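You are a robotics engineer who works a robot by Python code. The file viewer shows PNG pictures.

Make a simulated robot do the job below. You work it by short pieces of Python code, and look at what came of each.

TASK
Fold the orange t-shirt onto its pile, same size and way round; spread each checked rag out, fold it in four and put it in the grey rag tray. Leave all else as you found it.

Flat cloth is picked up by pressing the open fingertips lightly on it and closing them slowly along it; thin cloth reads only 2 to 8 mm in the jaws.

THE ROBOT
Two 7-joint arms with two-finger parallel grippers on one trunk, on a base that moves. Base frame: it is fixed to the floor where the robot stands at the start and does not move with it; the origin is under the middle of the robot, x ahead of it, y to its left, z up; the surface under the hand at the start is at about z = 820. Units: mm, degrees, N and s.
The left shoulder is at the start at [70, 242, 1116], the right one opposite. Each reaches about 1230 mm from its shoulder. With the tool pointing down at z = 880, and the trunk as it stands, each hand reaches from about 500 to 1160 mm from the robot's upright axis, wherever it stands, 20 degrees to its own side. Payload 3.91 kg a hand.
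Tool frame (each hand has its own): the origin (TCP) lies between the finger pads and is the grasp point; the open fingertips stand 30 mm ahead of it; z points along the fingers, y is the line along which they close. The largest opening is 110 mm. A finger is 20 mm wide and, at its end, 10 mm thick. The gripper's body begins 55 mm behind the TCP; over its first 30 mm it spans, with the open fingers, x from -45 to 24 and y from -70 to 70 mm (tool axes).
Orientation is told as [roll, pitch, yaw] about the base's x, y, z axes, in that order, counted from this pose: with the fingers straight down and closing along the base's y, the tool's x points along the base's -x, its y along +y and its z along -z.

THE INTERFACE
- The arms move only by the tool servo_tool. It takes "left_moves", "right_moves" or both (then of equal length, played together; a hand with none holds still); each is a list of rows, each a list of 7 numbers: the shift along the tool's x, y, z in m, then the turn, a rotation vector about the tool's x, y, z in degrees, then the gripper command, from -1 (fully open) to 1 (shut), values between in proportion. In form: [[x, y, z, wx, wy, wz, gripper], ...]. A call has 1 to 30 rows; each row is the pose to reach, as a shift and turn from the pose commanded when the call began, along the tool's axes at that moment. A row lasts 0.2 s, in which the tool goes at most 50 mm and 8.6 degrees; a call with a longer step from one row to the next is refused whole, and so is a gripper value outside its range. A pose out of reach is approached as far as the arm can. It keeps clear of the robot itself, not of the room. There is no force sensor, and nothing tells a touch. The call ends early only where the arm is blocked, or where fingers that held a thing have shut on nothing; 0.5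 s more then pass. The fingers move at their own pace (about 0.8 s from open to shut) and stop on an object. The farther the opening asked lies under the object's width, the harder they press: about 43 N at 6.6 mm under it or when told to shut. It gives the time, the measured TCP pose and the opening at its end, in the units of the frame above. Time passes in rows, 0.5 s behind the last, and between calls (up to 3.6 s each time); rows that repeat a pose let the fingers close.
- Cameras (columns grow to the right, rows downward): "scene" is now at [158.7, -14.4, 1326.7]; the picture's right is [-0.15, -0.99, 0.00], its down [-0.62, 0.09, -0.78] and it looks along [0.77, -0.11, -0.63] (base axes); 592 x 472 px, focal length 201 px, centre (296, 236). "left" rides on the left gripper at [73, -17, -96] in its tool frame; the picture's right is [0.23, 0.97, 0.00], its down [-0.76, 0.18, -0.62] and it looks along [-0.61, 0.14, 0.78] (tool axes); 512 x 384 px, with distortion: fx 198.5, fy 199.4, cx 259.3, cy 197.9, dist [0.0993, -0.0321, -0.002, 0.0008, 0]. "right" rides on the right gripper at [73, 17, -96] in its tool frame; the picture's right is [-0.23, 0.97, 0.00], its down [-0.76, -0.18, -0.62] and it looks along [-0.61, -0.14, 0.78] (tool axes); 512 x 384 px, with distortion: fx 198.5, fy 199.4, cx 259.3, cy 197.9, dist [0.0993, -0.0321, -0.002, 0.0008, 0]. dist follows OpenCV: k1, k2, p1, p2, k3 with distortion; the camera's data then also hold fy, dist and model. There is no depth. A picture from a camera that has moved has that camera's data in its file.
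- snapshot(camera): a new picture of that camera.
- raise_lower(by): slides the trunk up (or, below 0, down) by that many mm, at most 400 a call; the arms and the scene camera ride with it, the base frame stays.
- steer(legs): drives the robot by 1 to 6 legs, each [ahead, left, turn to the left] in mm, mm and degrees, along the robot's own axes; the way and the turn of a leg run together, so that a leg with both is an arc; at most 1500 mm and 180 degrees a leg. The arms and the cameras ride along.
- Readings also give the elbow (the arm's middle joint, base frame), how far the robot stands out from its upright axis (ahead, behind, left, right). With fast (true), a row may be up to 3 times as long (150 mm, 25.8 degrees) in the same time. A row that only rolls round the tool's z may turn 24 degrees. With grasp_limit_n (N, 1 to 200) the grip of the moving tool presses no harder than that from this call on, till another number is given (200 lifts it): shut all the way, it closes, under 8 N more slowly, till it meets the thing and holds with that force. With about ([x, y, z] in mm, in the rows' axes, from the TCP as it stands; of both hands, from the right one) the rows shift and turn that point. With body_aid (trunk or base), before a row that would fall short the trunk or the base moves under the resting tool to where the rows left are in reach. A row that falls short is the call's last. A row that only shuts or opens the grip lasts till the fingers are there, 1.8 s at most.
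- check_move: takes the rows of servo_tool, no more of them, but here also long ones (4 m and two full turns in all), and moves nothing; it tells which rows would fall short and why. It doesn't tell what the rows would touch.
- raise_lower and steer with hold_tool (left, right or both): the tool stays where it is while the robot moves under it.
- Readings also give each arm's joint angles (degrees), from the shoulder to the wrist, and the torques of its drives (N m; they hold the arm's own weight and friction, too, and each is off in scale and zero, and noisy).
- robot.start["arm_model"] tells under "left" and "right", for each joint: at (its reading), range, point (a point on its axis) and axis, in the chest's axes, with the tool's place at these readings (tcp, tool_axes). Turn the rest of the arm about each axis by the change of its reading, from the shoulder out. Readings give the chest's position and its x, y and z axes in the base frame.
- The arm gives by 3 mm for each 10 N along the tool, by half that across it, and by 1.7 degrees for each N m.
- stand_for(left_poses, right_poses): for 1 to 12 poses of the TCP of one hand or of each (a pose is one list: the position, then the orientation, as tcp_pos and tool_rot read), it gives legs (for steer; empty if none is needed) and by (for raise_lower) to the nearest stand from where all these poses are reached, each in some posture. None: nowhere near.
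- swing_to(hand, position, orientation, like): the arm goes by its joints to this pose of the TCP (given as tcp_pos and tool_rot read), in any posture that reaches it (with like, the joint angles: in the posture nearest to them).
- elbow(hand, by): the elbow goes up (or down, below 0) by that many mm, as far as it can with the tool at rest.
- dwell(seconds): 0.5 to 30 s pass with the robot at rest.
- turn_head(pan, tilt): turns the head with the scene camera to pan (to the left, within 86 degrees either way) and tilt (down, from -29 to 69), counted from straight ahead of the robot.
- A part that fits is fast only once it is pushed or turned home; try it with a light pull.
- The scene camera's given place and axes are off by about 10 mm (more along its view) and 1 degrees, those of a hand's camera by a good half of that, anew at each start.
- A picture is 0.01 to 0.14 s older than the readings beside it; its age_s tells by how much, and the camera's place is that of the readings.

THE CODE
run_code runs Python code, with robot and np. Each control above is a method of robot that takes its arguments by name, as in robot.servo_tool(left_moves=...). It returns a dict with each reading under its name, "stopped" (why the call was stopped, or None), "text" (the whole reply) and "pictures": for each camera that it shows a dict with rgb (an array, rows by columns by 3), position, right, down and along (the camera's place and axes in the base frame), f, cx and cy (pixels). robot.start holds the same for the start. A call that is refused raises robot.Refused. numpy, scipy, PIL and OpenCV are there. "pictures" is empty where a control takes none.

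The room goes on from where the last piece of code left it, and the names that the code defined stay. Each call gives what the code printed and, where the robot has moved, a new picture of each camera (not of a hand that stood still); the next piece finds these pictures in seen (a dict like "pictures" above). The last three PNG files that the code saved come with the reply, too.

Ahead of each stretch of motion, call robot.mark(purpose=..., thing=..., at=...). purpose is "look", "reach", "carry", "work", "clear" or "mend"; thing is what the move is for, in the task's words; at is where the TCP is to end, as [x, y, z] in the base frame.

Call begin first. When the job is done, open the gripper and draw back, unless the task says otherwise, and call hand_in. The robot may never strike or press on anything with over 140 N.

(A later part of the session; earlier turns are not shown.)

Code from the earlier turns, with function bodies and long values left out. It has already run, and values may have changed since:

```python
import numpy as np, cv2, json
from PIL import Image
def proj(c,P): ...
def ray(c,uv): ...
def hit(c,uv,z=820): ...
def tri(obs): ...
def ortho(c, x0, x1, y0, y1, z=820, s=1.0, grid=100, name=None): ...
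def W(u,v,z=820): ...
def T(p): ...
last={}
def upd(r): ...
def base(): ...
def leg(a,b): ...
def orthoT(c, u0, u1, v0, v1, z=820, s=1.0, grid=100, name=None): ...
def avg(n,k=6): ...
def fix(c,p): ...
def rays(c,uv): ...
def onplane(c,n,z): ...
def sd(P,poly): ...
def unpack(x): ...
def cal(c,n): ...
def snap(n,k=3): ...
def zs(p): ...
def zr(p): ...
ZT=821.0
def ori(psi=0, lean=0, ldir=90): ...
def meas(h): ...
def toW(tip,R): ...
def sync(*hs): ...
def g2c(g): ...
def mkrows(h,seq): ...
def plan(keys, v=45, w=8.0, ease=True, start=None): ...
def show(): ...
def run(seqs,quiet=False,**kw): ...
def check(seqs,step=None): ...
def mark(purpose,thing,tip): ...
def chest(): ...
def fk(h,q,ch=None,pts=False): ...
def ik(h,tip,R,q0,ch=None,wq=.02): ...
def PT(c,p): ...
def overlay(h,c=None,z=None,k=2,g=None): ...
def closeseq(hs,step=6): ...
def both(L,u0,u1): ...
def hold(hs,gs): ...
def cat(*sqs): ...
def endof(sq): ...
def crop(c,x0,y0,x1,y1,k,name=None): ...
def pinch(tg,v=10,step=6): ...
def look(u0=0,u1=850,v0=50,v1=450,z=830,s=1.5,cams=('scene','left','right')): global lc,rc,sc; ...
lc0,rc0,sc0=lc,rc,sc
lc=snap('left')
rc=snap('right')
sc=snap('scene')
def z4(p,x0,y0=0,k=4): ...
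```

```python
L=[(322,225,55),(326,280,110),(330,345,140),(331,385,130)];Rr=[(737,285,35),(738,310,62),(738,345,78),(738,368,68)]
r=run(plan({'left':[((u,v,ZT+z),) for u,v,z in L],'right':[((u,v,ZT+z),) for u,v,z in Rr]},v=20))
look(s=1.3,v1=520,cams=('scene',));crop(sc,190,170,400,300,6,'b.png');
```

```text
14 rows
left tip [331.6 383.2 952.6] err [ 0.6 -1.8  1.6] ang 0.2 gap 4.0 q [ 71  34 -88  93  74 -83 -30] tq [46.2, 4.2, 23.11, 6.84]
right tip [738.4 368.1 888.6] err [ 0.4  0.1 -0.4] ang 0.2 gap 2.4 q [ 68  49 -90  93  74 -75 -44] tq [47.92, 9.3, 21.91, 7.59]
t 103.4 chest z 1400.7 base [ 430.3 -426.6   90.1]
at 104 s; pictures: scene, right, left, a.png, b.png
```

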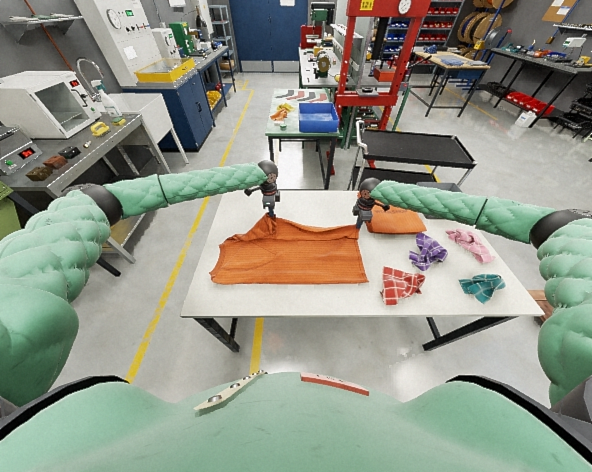

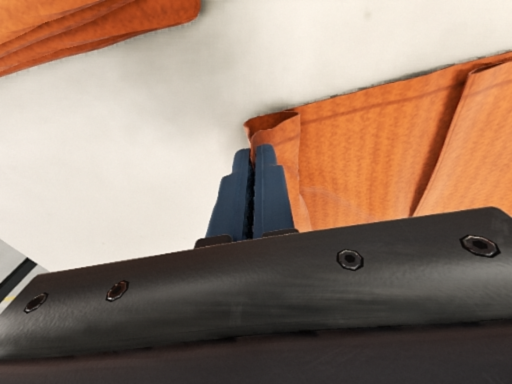

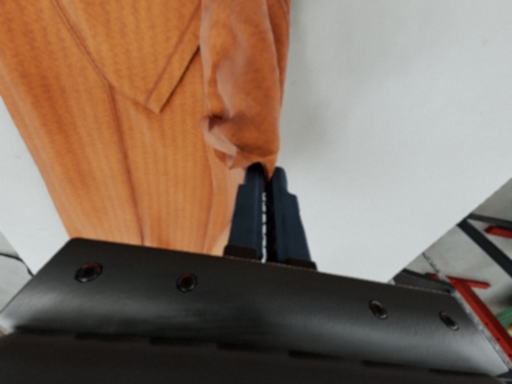

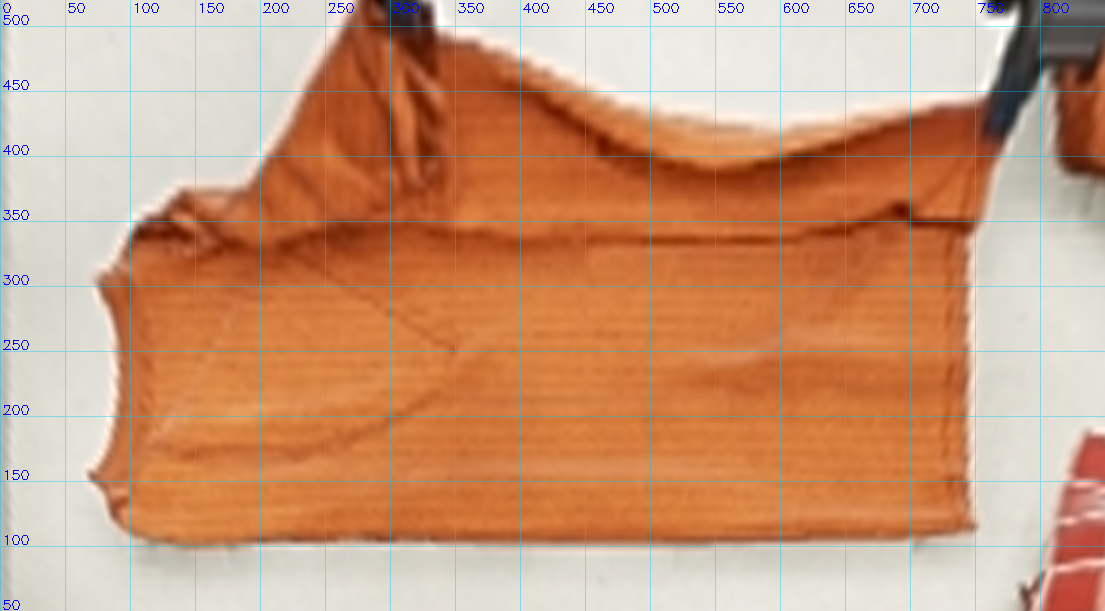

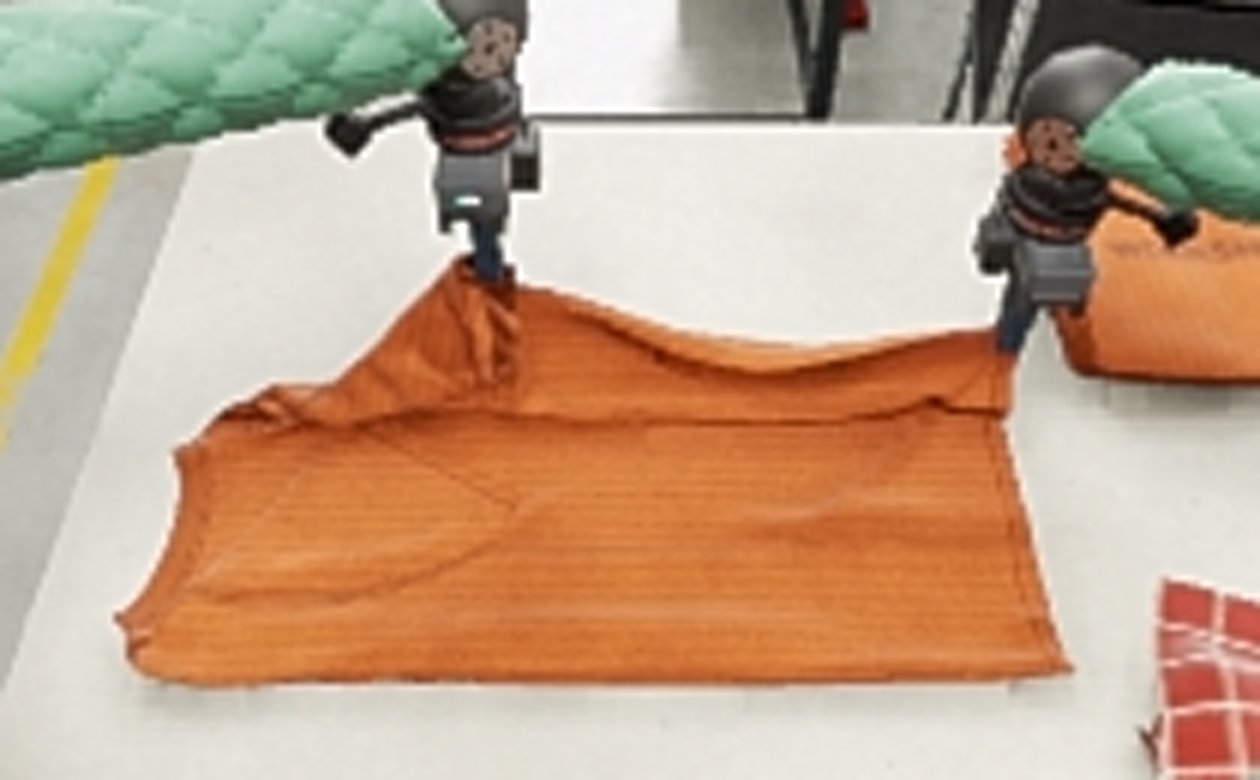

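```python
r=run(plan({'left':[((318,440,ZT+120),)],'right':[((742,412,ZT+58),)]},v=15))
look(s=1.3,v1=560,cams=('scene',));crop(sc,190,170,400,300,6,'b.png');
```

```text
5 rows
left tip [318.7 438.4 942.2] err [ 0.7 -1.6  1.2] ang 0.2 gap 4.0 q [ 72  31 -87  84  75 -82 -36] tq [49.07, 3.6, 23.14, 6.56]
right tip [742.  411.8 878.9] err [ 0.  -0.2 -0.1] ang 0.2 gap 2.4 q [ 68  46 -89  86  75 -74 -48] tq [51.1, 9.05, 21.12, 7.85]
t 105.3 chest z 1400.3 base [ 430.3 -426.6   90.1]
at 106 s; pictures: scene, right, left, a.png, b.png
```

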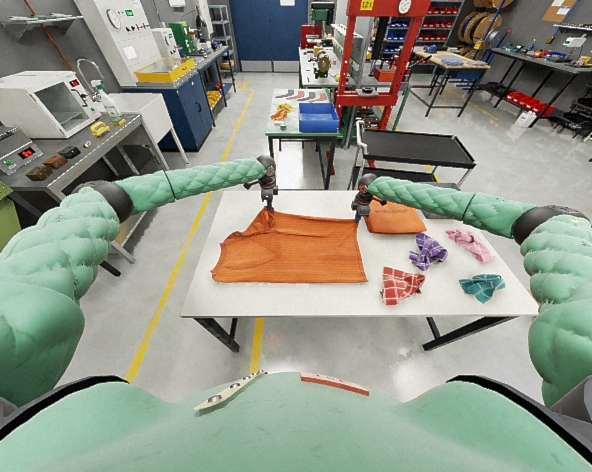

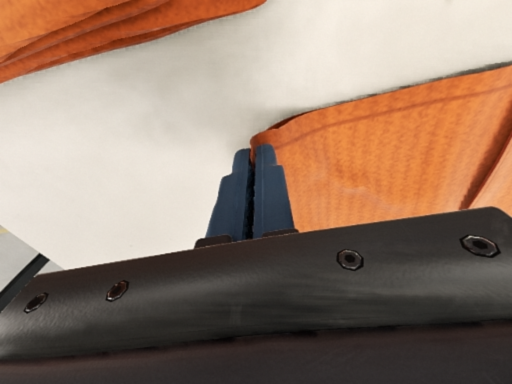

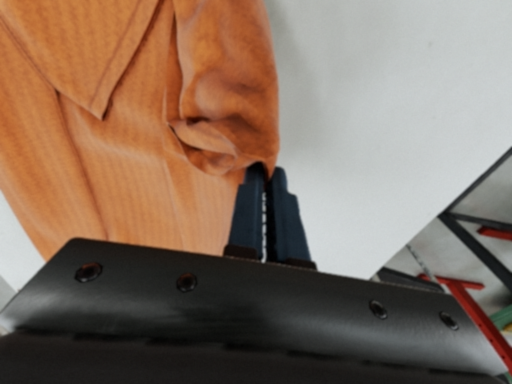

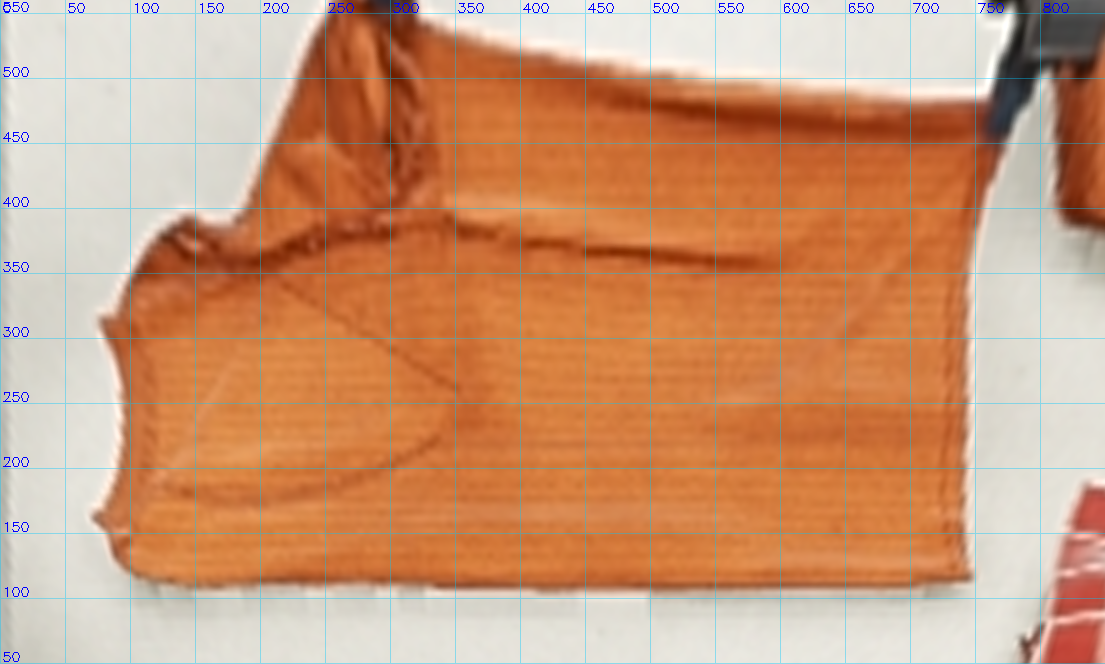

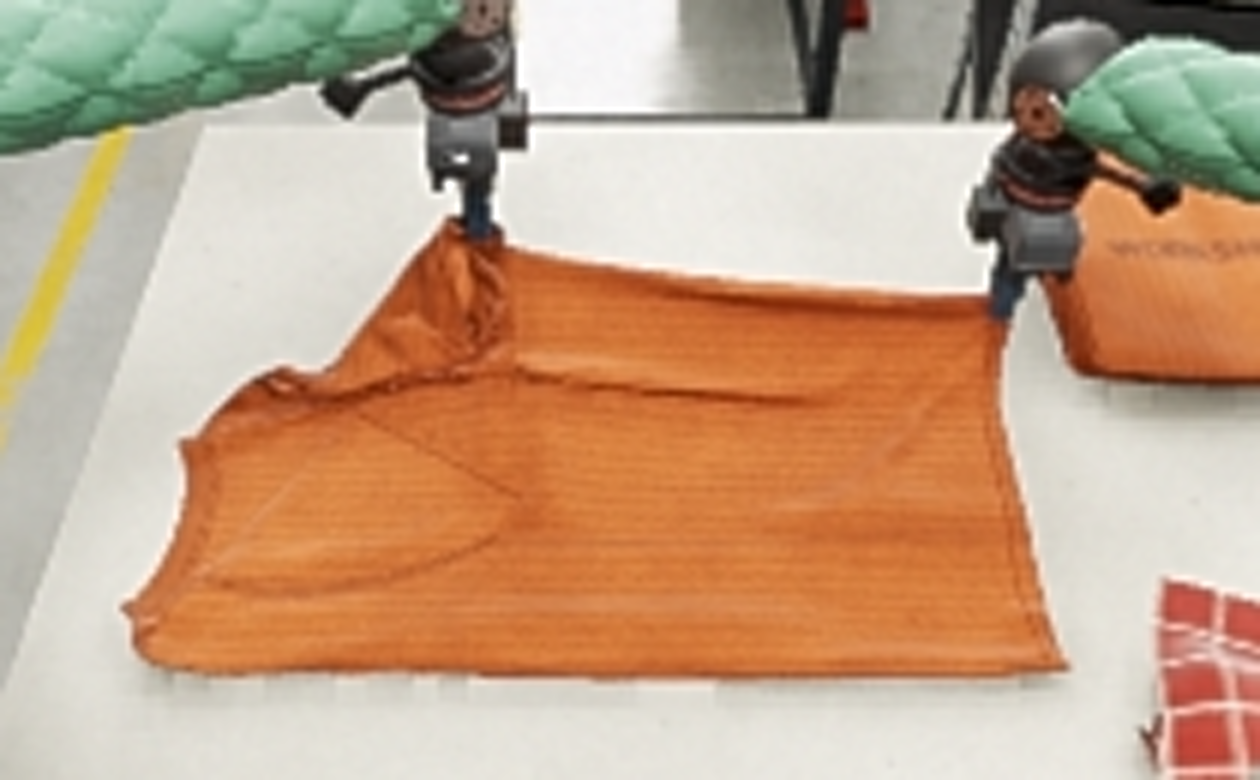

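```python
L=[(440,90,0),(412,102,3),(378,106,10),(332,94,20),(298,62,30),(284,28,35)];Rr=[(412,45,0),(394,57,3),(372,60,10),(346,53,20),(326,37,30),(318,20,35)]
r=run(plan({'left':[((318+i,v,ZT+z),ori(-90,a,90)) for i,(v,z,a) in enumerate(L)],'right':[((743,v,ZT+z),ori(90,a,90)) for v,z,a in Rr]},v=18))
look(s=1.3,v1=560,cams=('scene',));crop(sc,190,170,400,300,6,'b.png');
```

```text
15 rows
left tip [323.7 282.1 850.4] err [ 0.7 -1.9  1.4] ang 0.2 gap 4.0 q [ 59  41 -96 113  20 -71  -2] tq [35.19, 7.21, 20.13, 9.96]
right tip [743.  317.5 841.1] err [-0.  -0.5  0.1] ang 0.4 gap 2.4 q [ 56  58 -91 110  24 -55 -14] tq [37.3, 14.92, 19.36, 10.44]
t 109.1 chest z 1401.6 base [ 430.3 -426.6   90.1]
at 109 s; pictures: scene, right, left, a.png, b.png
```

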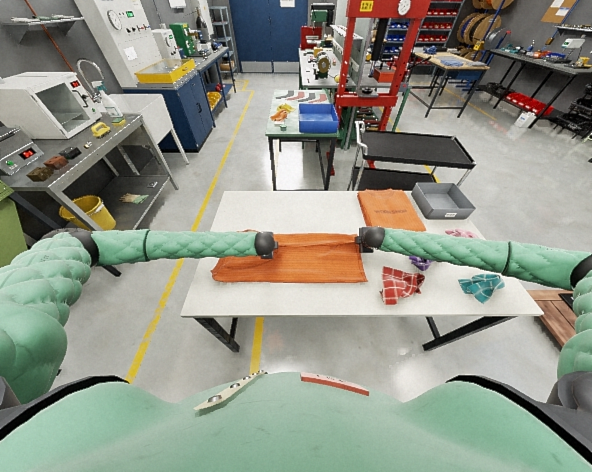

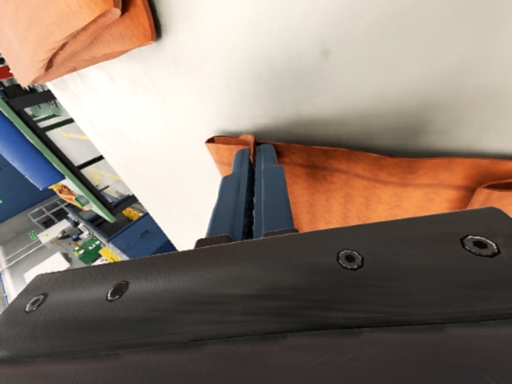

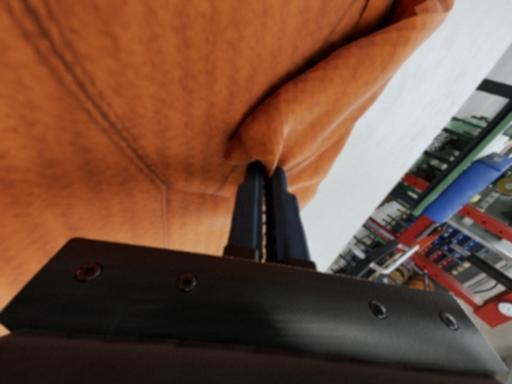

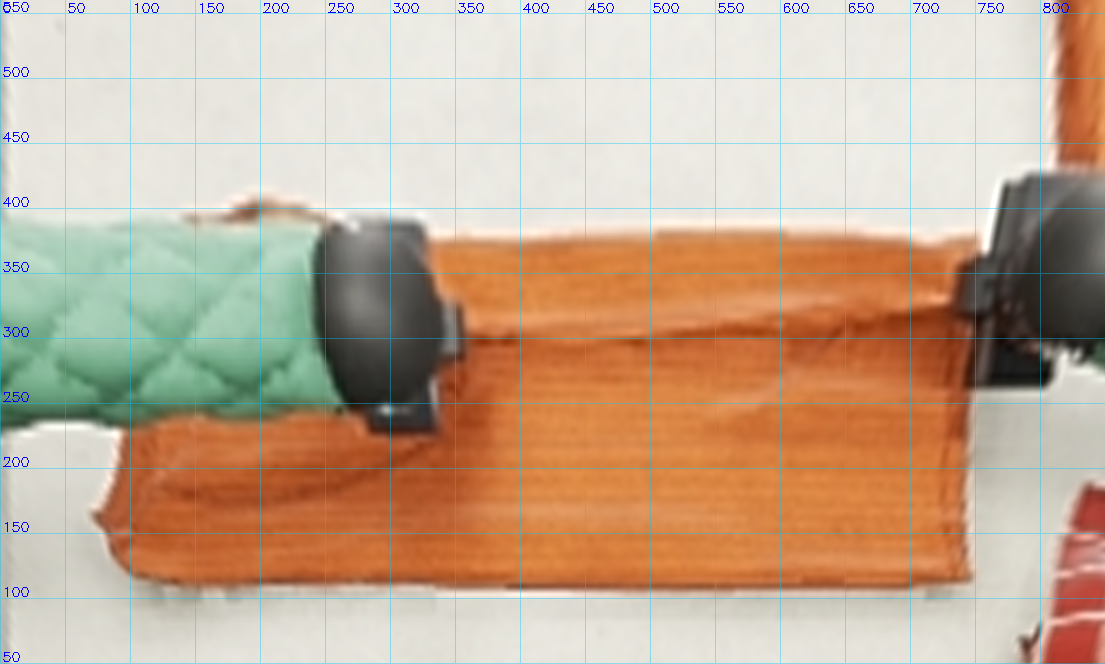

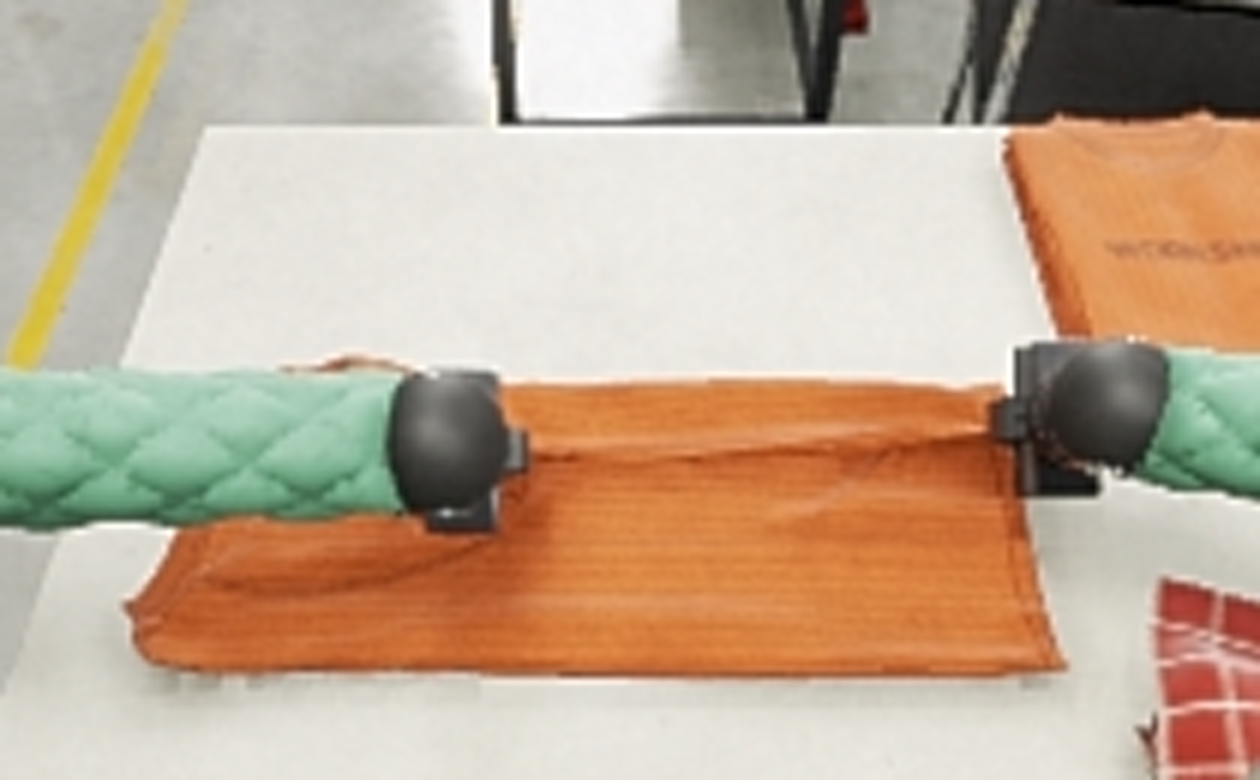

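```python
mark("clear","orange t-shirt",(200,350,ZT+190))
a=hold(['left','right'],[24])
b=plan({'left':[((323,258,ZT+55),),((300,262,ZT+125),ori(-80,20,90),40),((150,390,ZT+200),ori(0))],'right':[((743,292,ZT+46),),((720,270,ZT+125),ori(80,20,90),40),((480,170,ZT+220),ori(30))]},v=[15,35,45],start=endof(a))
r=run(cat(a,b))
look(s=1.3,v1=450);crop(sc,190,170,400,300,6,'b.png');crop(lc,0,0,400,260,3.5,'c.png');
```

```text
18 rows
left tip [ 150.2  388.8 1022.4] err [ 0.2 -1.2  1.4] ang 0.3 gap 40.4 q [ 65  47 -71  97  73 -91  46] tq [41.75, 9.4, 23.37, 6.68]
right tip [ 479.2  171.2 1040.1] err [-0.8  1.2 -0.9] ang 0.2 gap 40.4 q [ 65  37 -78 123  71 -97  53] tq [44.45, 4.81, 20.27, 9.74]
t 114.7 chest z 1400.0 base [ 430.2 -426.6   90.1]
at 115 s; pictures: scene, right, left, a.png, b.png, c.png
```

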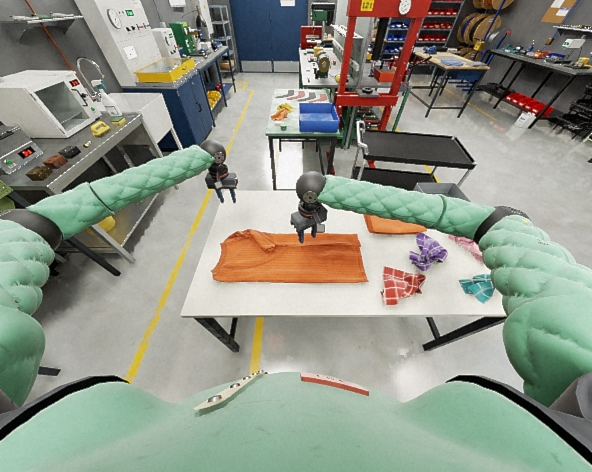

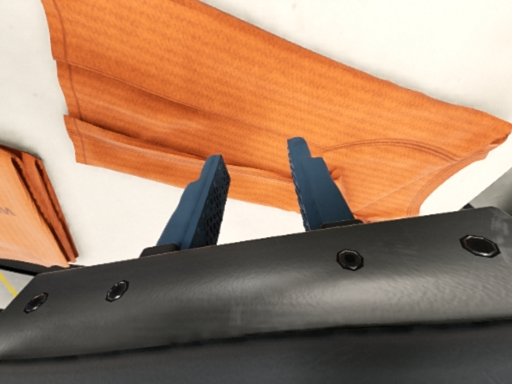

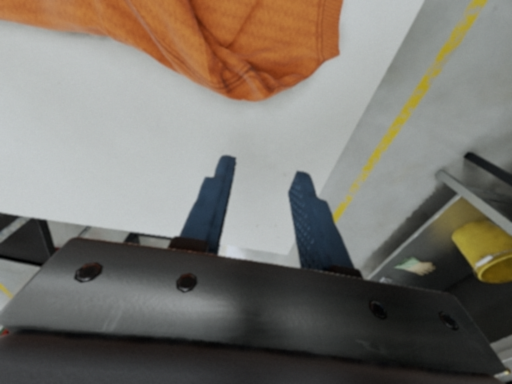

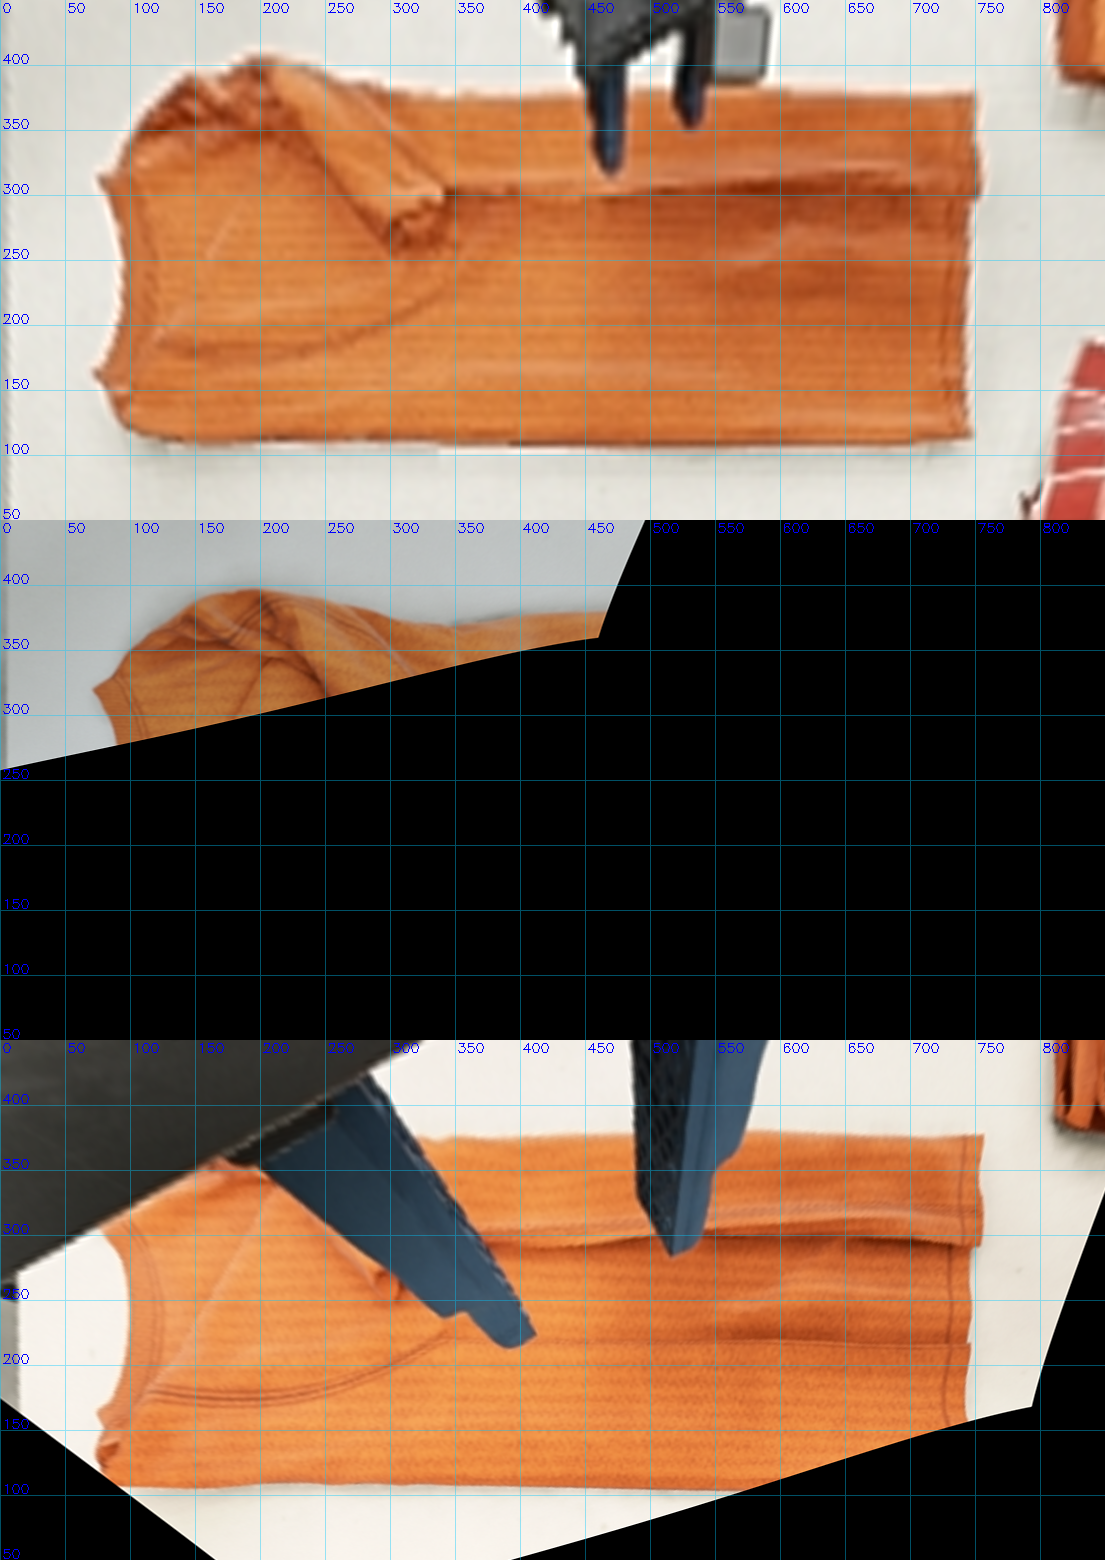

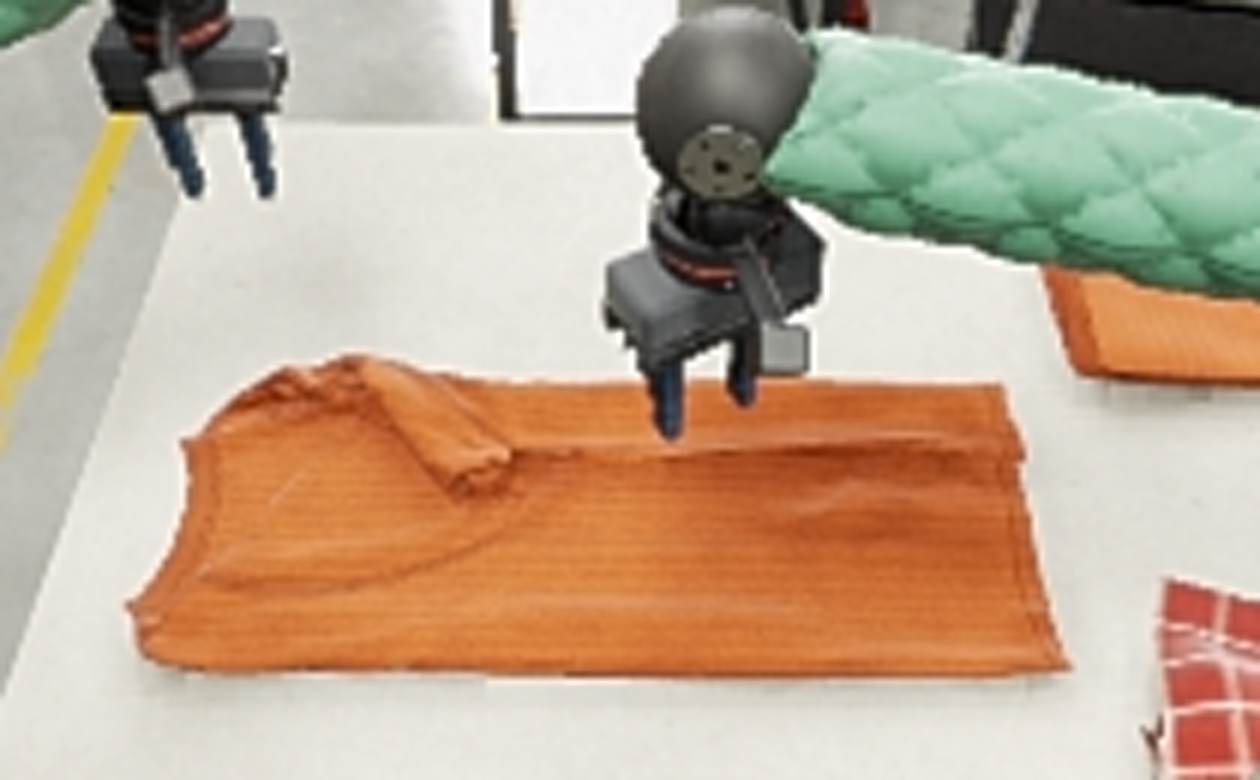

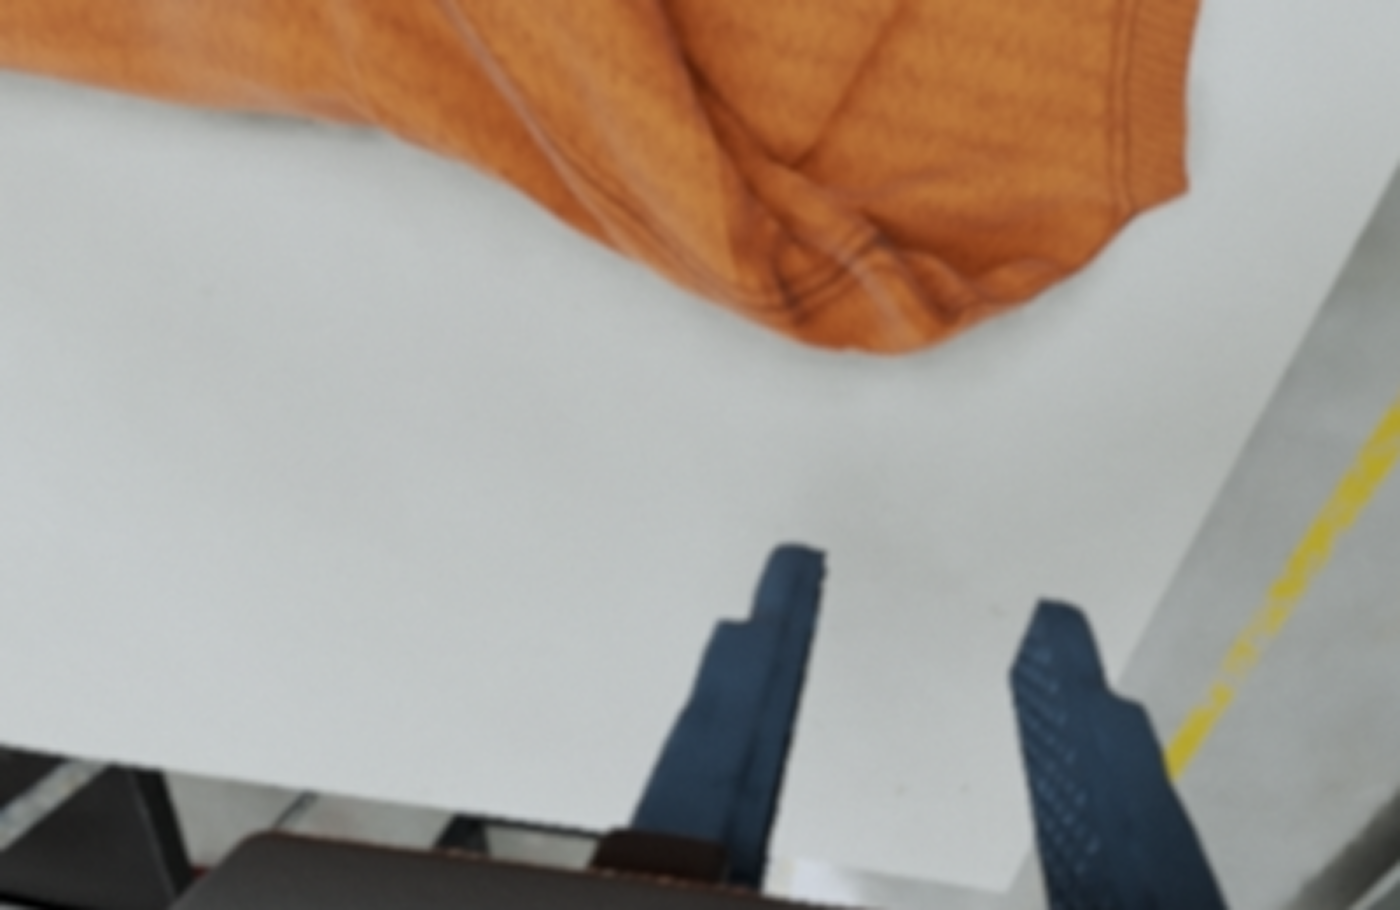

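```python
lc0,rc0,sc0=lc,rc,sc
mark("mend","orange t-shirt",(260,300,ZT+100))
r=run(plan({'right':[((262,295,ZT+95),ori(0))],'left':[((70,470,ZT+200),)]}))
rc=snap('right');lc=snap('left');crop(rc,60,0,460,260,3.5,'b.png');orthoT(rc,50,420,100,430,z=840,s=3,grid=50,name='a.png');
```

```text
8 rows
left tip [  70.7  469.4 1022.7] err [ 0.7 -0.6  1.7] ang 0.2 gap 40.4 q [ 68  46 -71  82  74 -90  34] tq [44.62, 9.77, 22.78, 6.86]
right tip [262.3 296.7 914.3] err [ 0.3  1.7 -1.7] ang 0.5 gap 40.4 q [ 60  11 -80  88  60 -92  74] tq [52.19, -3.29, 20.43, 12.51]
t 116.7 chest z 1401.1 base [ 430.3 -426.6   90.1]
at 117 s; pictures: scene, right, left, b.png, a.png
```

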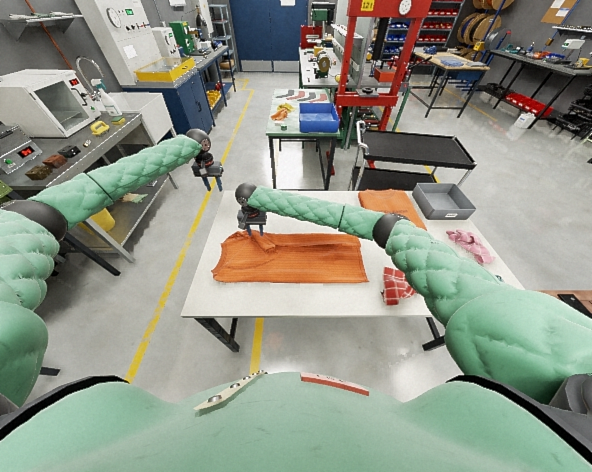

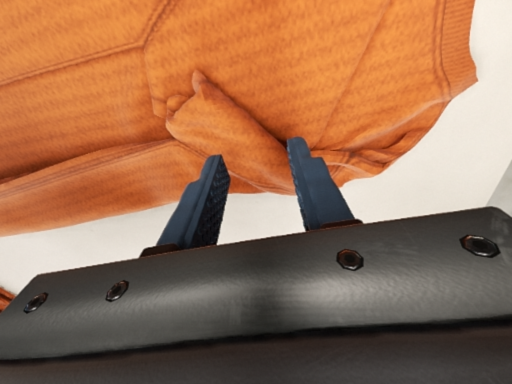

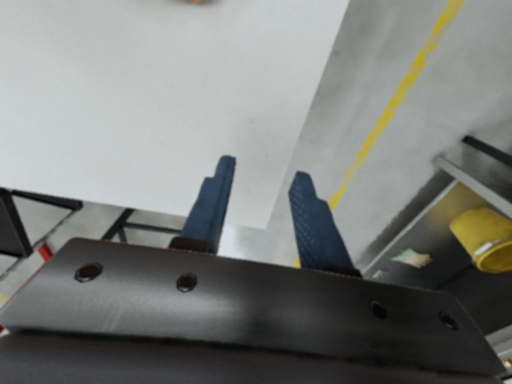

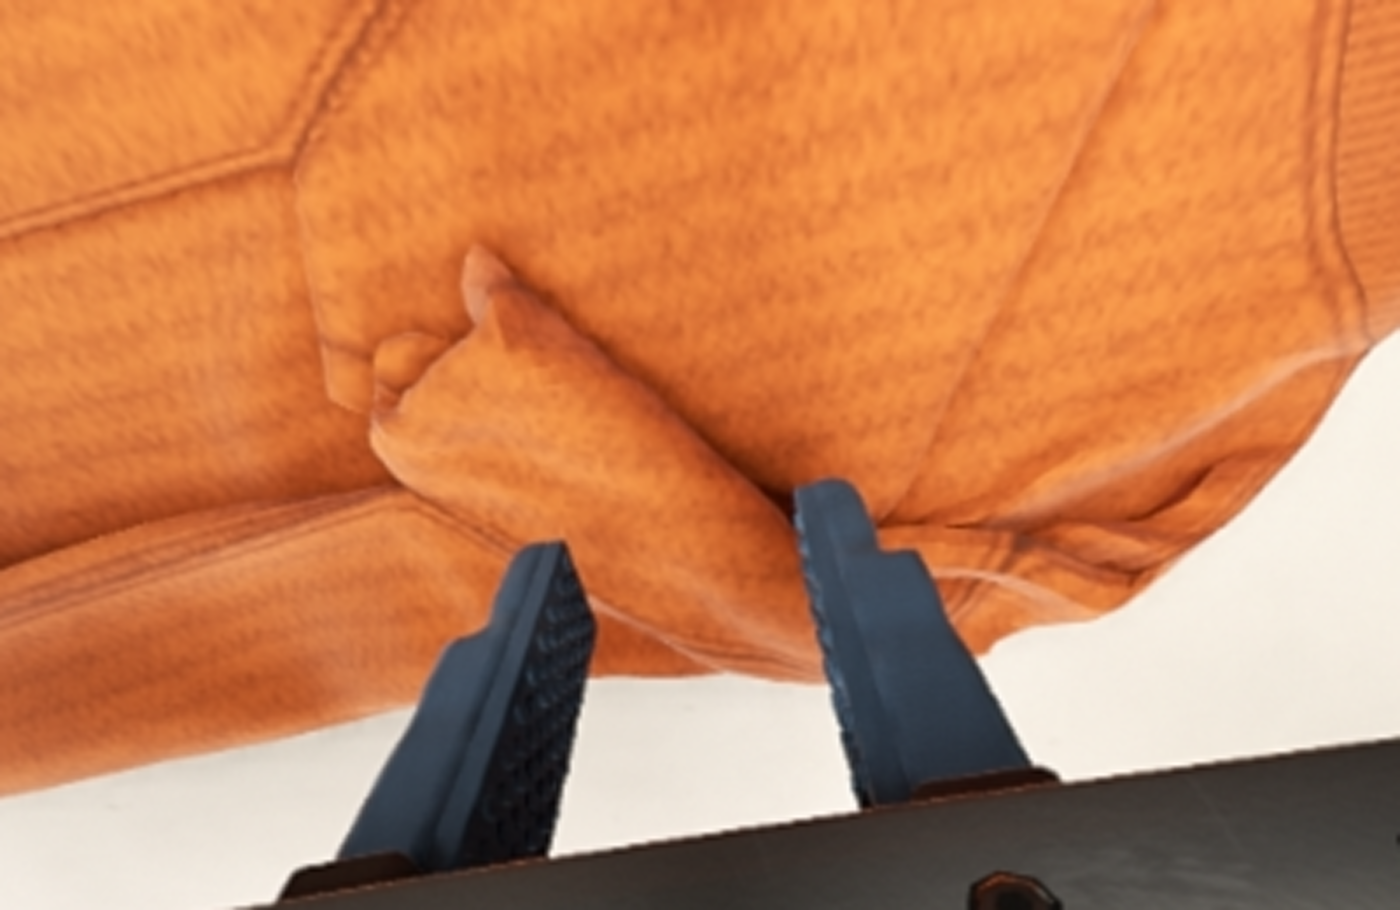

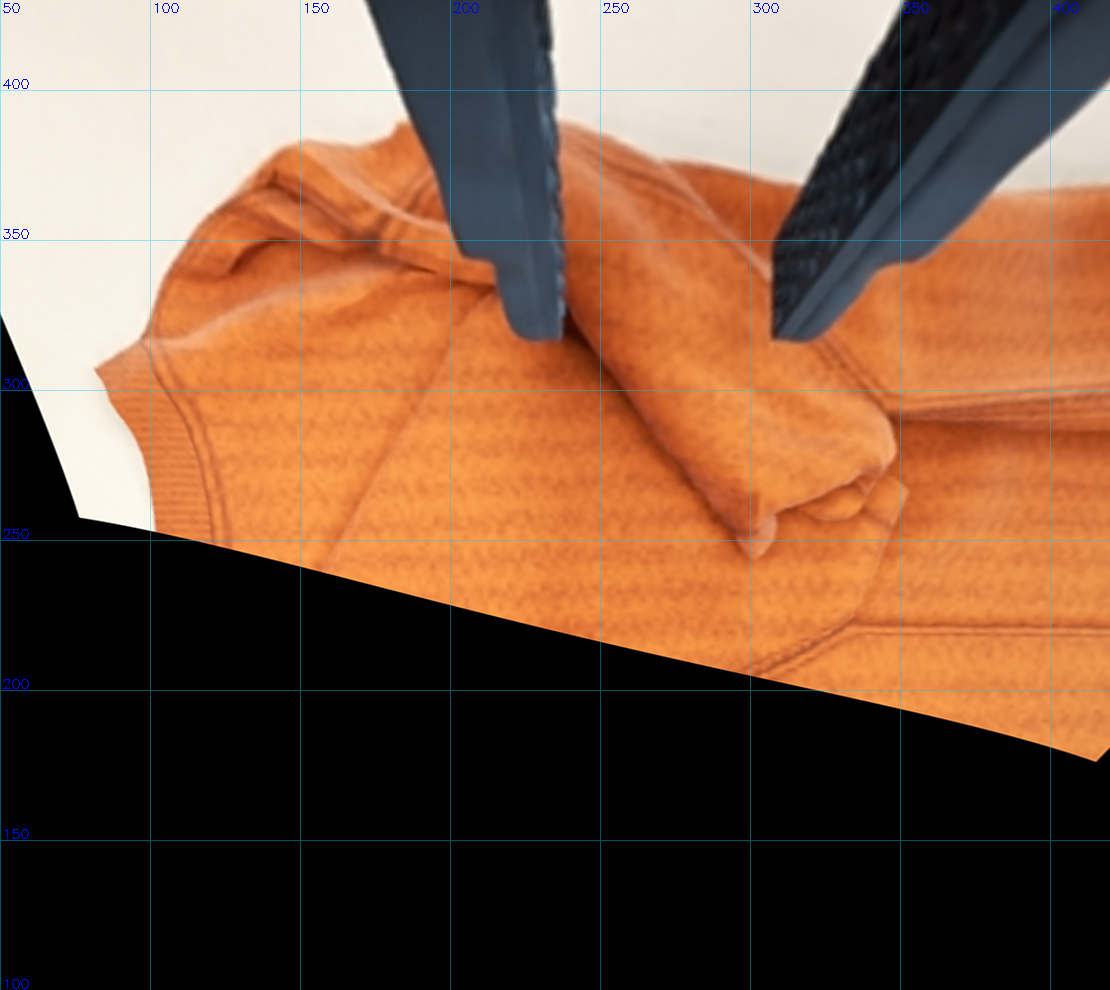

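```python
def sweep(cams,u0,u1,v0,v1,zs,s=1.0,win=9,masks=None):
    sc_=[]
    for z in zs:
        ims=[cv2.GaussianBlur(orthoT(c,u0,u1,v0,v1,z=z,s=s,grid=0).astype(np.float32),(0,0),1.0*s) for c in cams]
        ims=[cv2.cvtColor(i,cv2.COLOR_RGB2GRAY) for i in ims]
        tot=0
        for i in range(len(ims)):
            for j in range(i):
                a,b=ims[i],ims[j];f=lambda x:cv2.GaussianBlur(x,(0,0),win*s)
                ma,mb=f(a),f(b);tot=tot+(f(a*b)-ma*mb)/np.sqrt((f(a*a)-ma*ma+4)*(f(b*b)-mb*mb+4))
        sc_.append(tot)
    sc_=np.array(sc_);return np.array(zs)[sc_.argmax(0)],sc_.max(0)
H,Q=sweep([rc,sc0],200,400,200,400,np.arange(820,875,2.),win=10)
print(H[10::20,10::20].astype(int));print(Q[10::20,10::20])
rc1=rc
r=run(plan({'right':[((300,252,ZT+55),ori(0),34)]}))
rc=snap('right');Image.fromarray(overlay('right',rc,k=3,z=832)[:850]).save('a.png')
```

```text
[[836 834 834 838 832 820 820 860 862 866]
 [850 820 854 850 848 832 826 874 874 858]
 [820 824 836 868 866 858 824 820 874 860]
 [826 820 858 820 874 824 826 836 874 874]
 [848 830 874 858 824 846 846 848 848 848]
 [864 834 874 874 852 862 854 850 848 848]
 [834 854 874 874 870 862 858 852 844 848]
 [856 854 872 872 834 860 838 860 856 856]
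 [860 820 820 820 838 834 834 834 848 828]
 [820 820 828 838 842 832 832 832 832 834]]
[[ 0.2  0.4  0.8  0.9  0.9  0.8  0.3  0.1  0.2  0. ]
 [ 0.   0.5  0.8  1.   0.9  0.7  0.3  0.1 -0.1  0. ]
 [ 0.4  0.6  0.8  0.9  0.9  0.5  0.2 -0.2  0.   0.7]
 [ 0.7  0.7  0.9  0.7  0.5  0.6  0.5  0.2  0.5  0.8]
 [ 0.8  0.9  0.8  0.8  0.6  0.6  0.5  0.7  0.9  0.9]
 [ 0.7  0.9  0.8  0.9  0.8  0.5  0.5  0.8  0.9  0.9]
 [ 0.6  0.8  0.8  0.8  0.8  0.8  0.5  0.5  0.8  0.7]
 [ 0.2  0.4  0.6  0.7  0.4  0.4  0.7  0.6  0.7  0.7]
 [ 0.3  0.2  0.4  0.3  0.3  0.4  0.7  0.4  0.2  0.2]
 [ 0.3  0.6  0.6  0.6  0.5  0.5  0.8  0.7  0.5  0.4]]
2 rows
left tip [  70.   469.6 1022.2] err [-0.  -0.4  1.2] ang 0.1 gap 40.4 q [ 67  46 -71  82  74 -90  34] tq [44.06, 9.48, 23.06, 6.1]
right tip [299.9 253.4 875.3] err [-0.1  1.4 -0.7] ang 0.4 gap 34.4 q [ 57  15 -82  94  58 -91  77] tq [49.85, -1.69, 20.36, 13.19]
t 118.3 chest z 1400.7 base [ 430.3 -426.6   90.1]
at 118 s; pictures: scene, right, a.png
```

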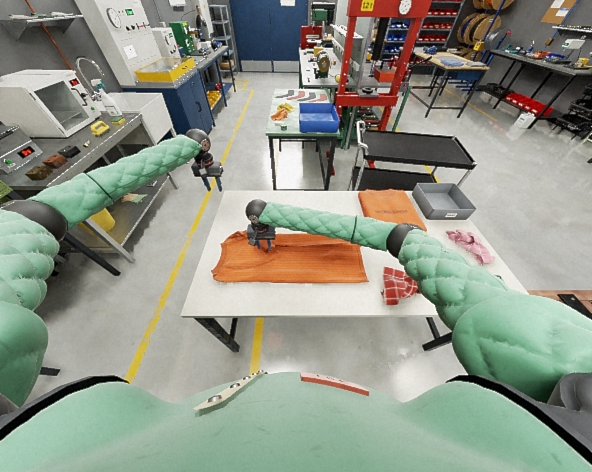

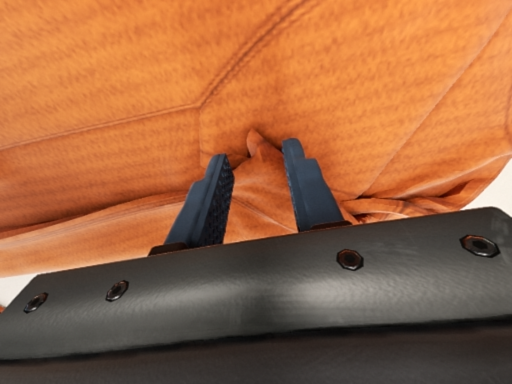

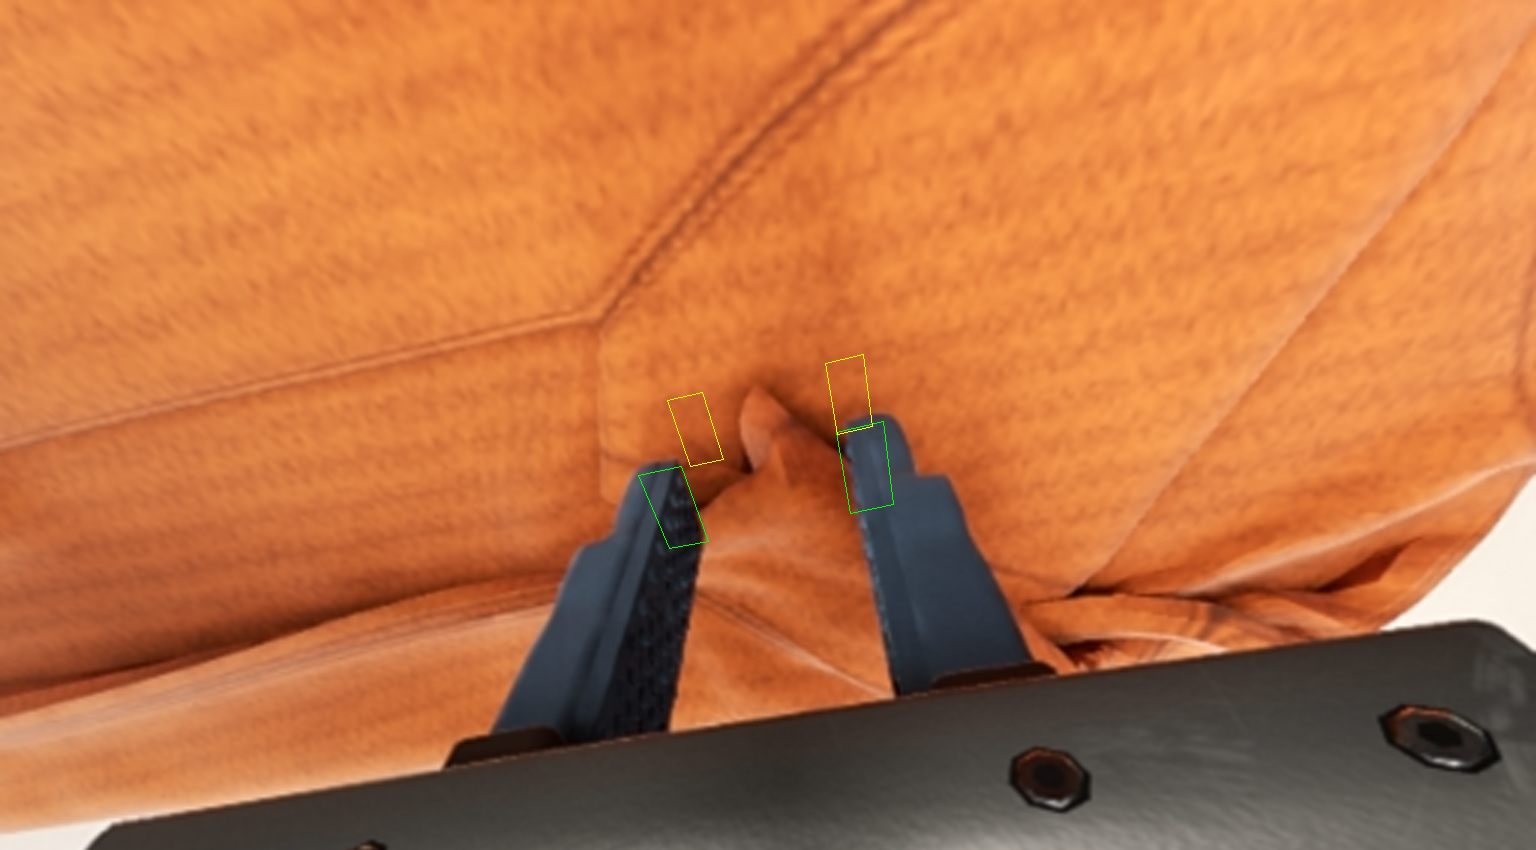

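```python
for n,a,b in [('nub',(478,243),(757,385)),('armpit',(295,160),(600,318)),('k',(503,345),(787,485))]:
    p,e=tri([(rc1,z4(a,60,0,3.5)),(rc,z4(b,0,0,3))]);print(n,T(p),np.array(e))
r=pinch({'right':(299,253,834)},v=14,step=7)
if last['right_finger_gap']>1:
    r=run(plan({'right':[((290,245,862),),((255,212,872),)]},v=15))
rc=snap('right');sc=snap('scene');crop(sc,190,170,400,300,6,'b.png');
```

```text
nub [301.6 243.9 834.9] [0.2 0.2]
armpit [338.4 221.4 826.1] [0.1 0.1]
k [297.2 261.1 860.3] [0. 0.]
11 rows
left tip [  70.1  469.6 1022.3] err [ 0.1 -0.4  1.3] ang 0.1 gap 40.4 q [ 67  46 -71  82  74 -90  34] tq [44.8, 8.98, 23.11, 6.48]
right tip [299.6 254.8 832.9] err [ 0.6  1.8 -1.1] ang 0.3 gap 2.4 q [ 55  15 -83  91  56 -88  75] tq [48.33, -2.88, 19.45, 13.06]
t 121.6 chest z 1400.7 base [ 430.3 -426.6   90.1]
7 rows
left tip [  70.1  469.6 1022.2] err [ 0.1 -0.4  1.2] ang 0.1 gap 40.4 q [ 68  46 -71  82  74 -90  34] tq [44.79, 8.31, 22.27, 5.47]
right tip [255.  213.9 871.5] err [-0.   1.9 -0.5] ang 0.4 gap 2.4 q [ 56  12 -83  95  56 -92  81] tq [47.14, -3.52, 20.23, 13.73]
t 123.6 chest z 1400.5 base [ 430.3 -426.6   90.1]
at 124 s; pictures: scene, right, b.png
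```

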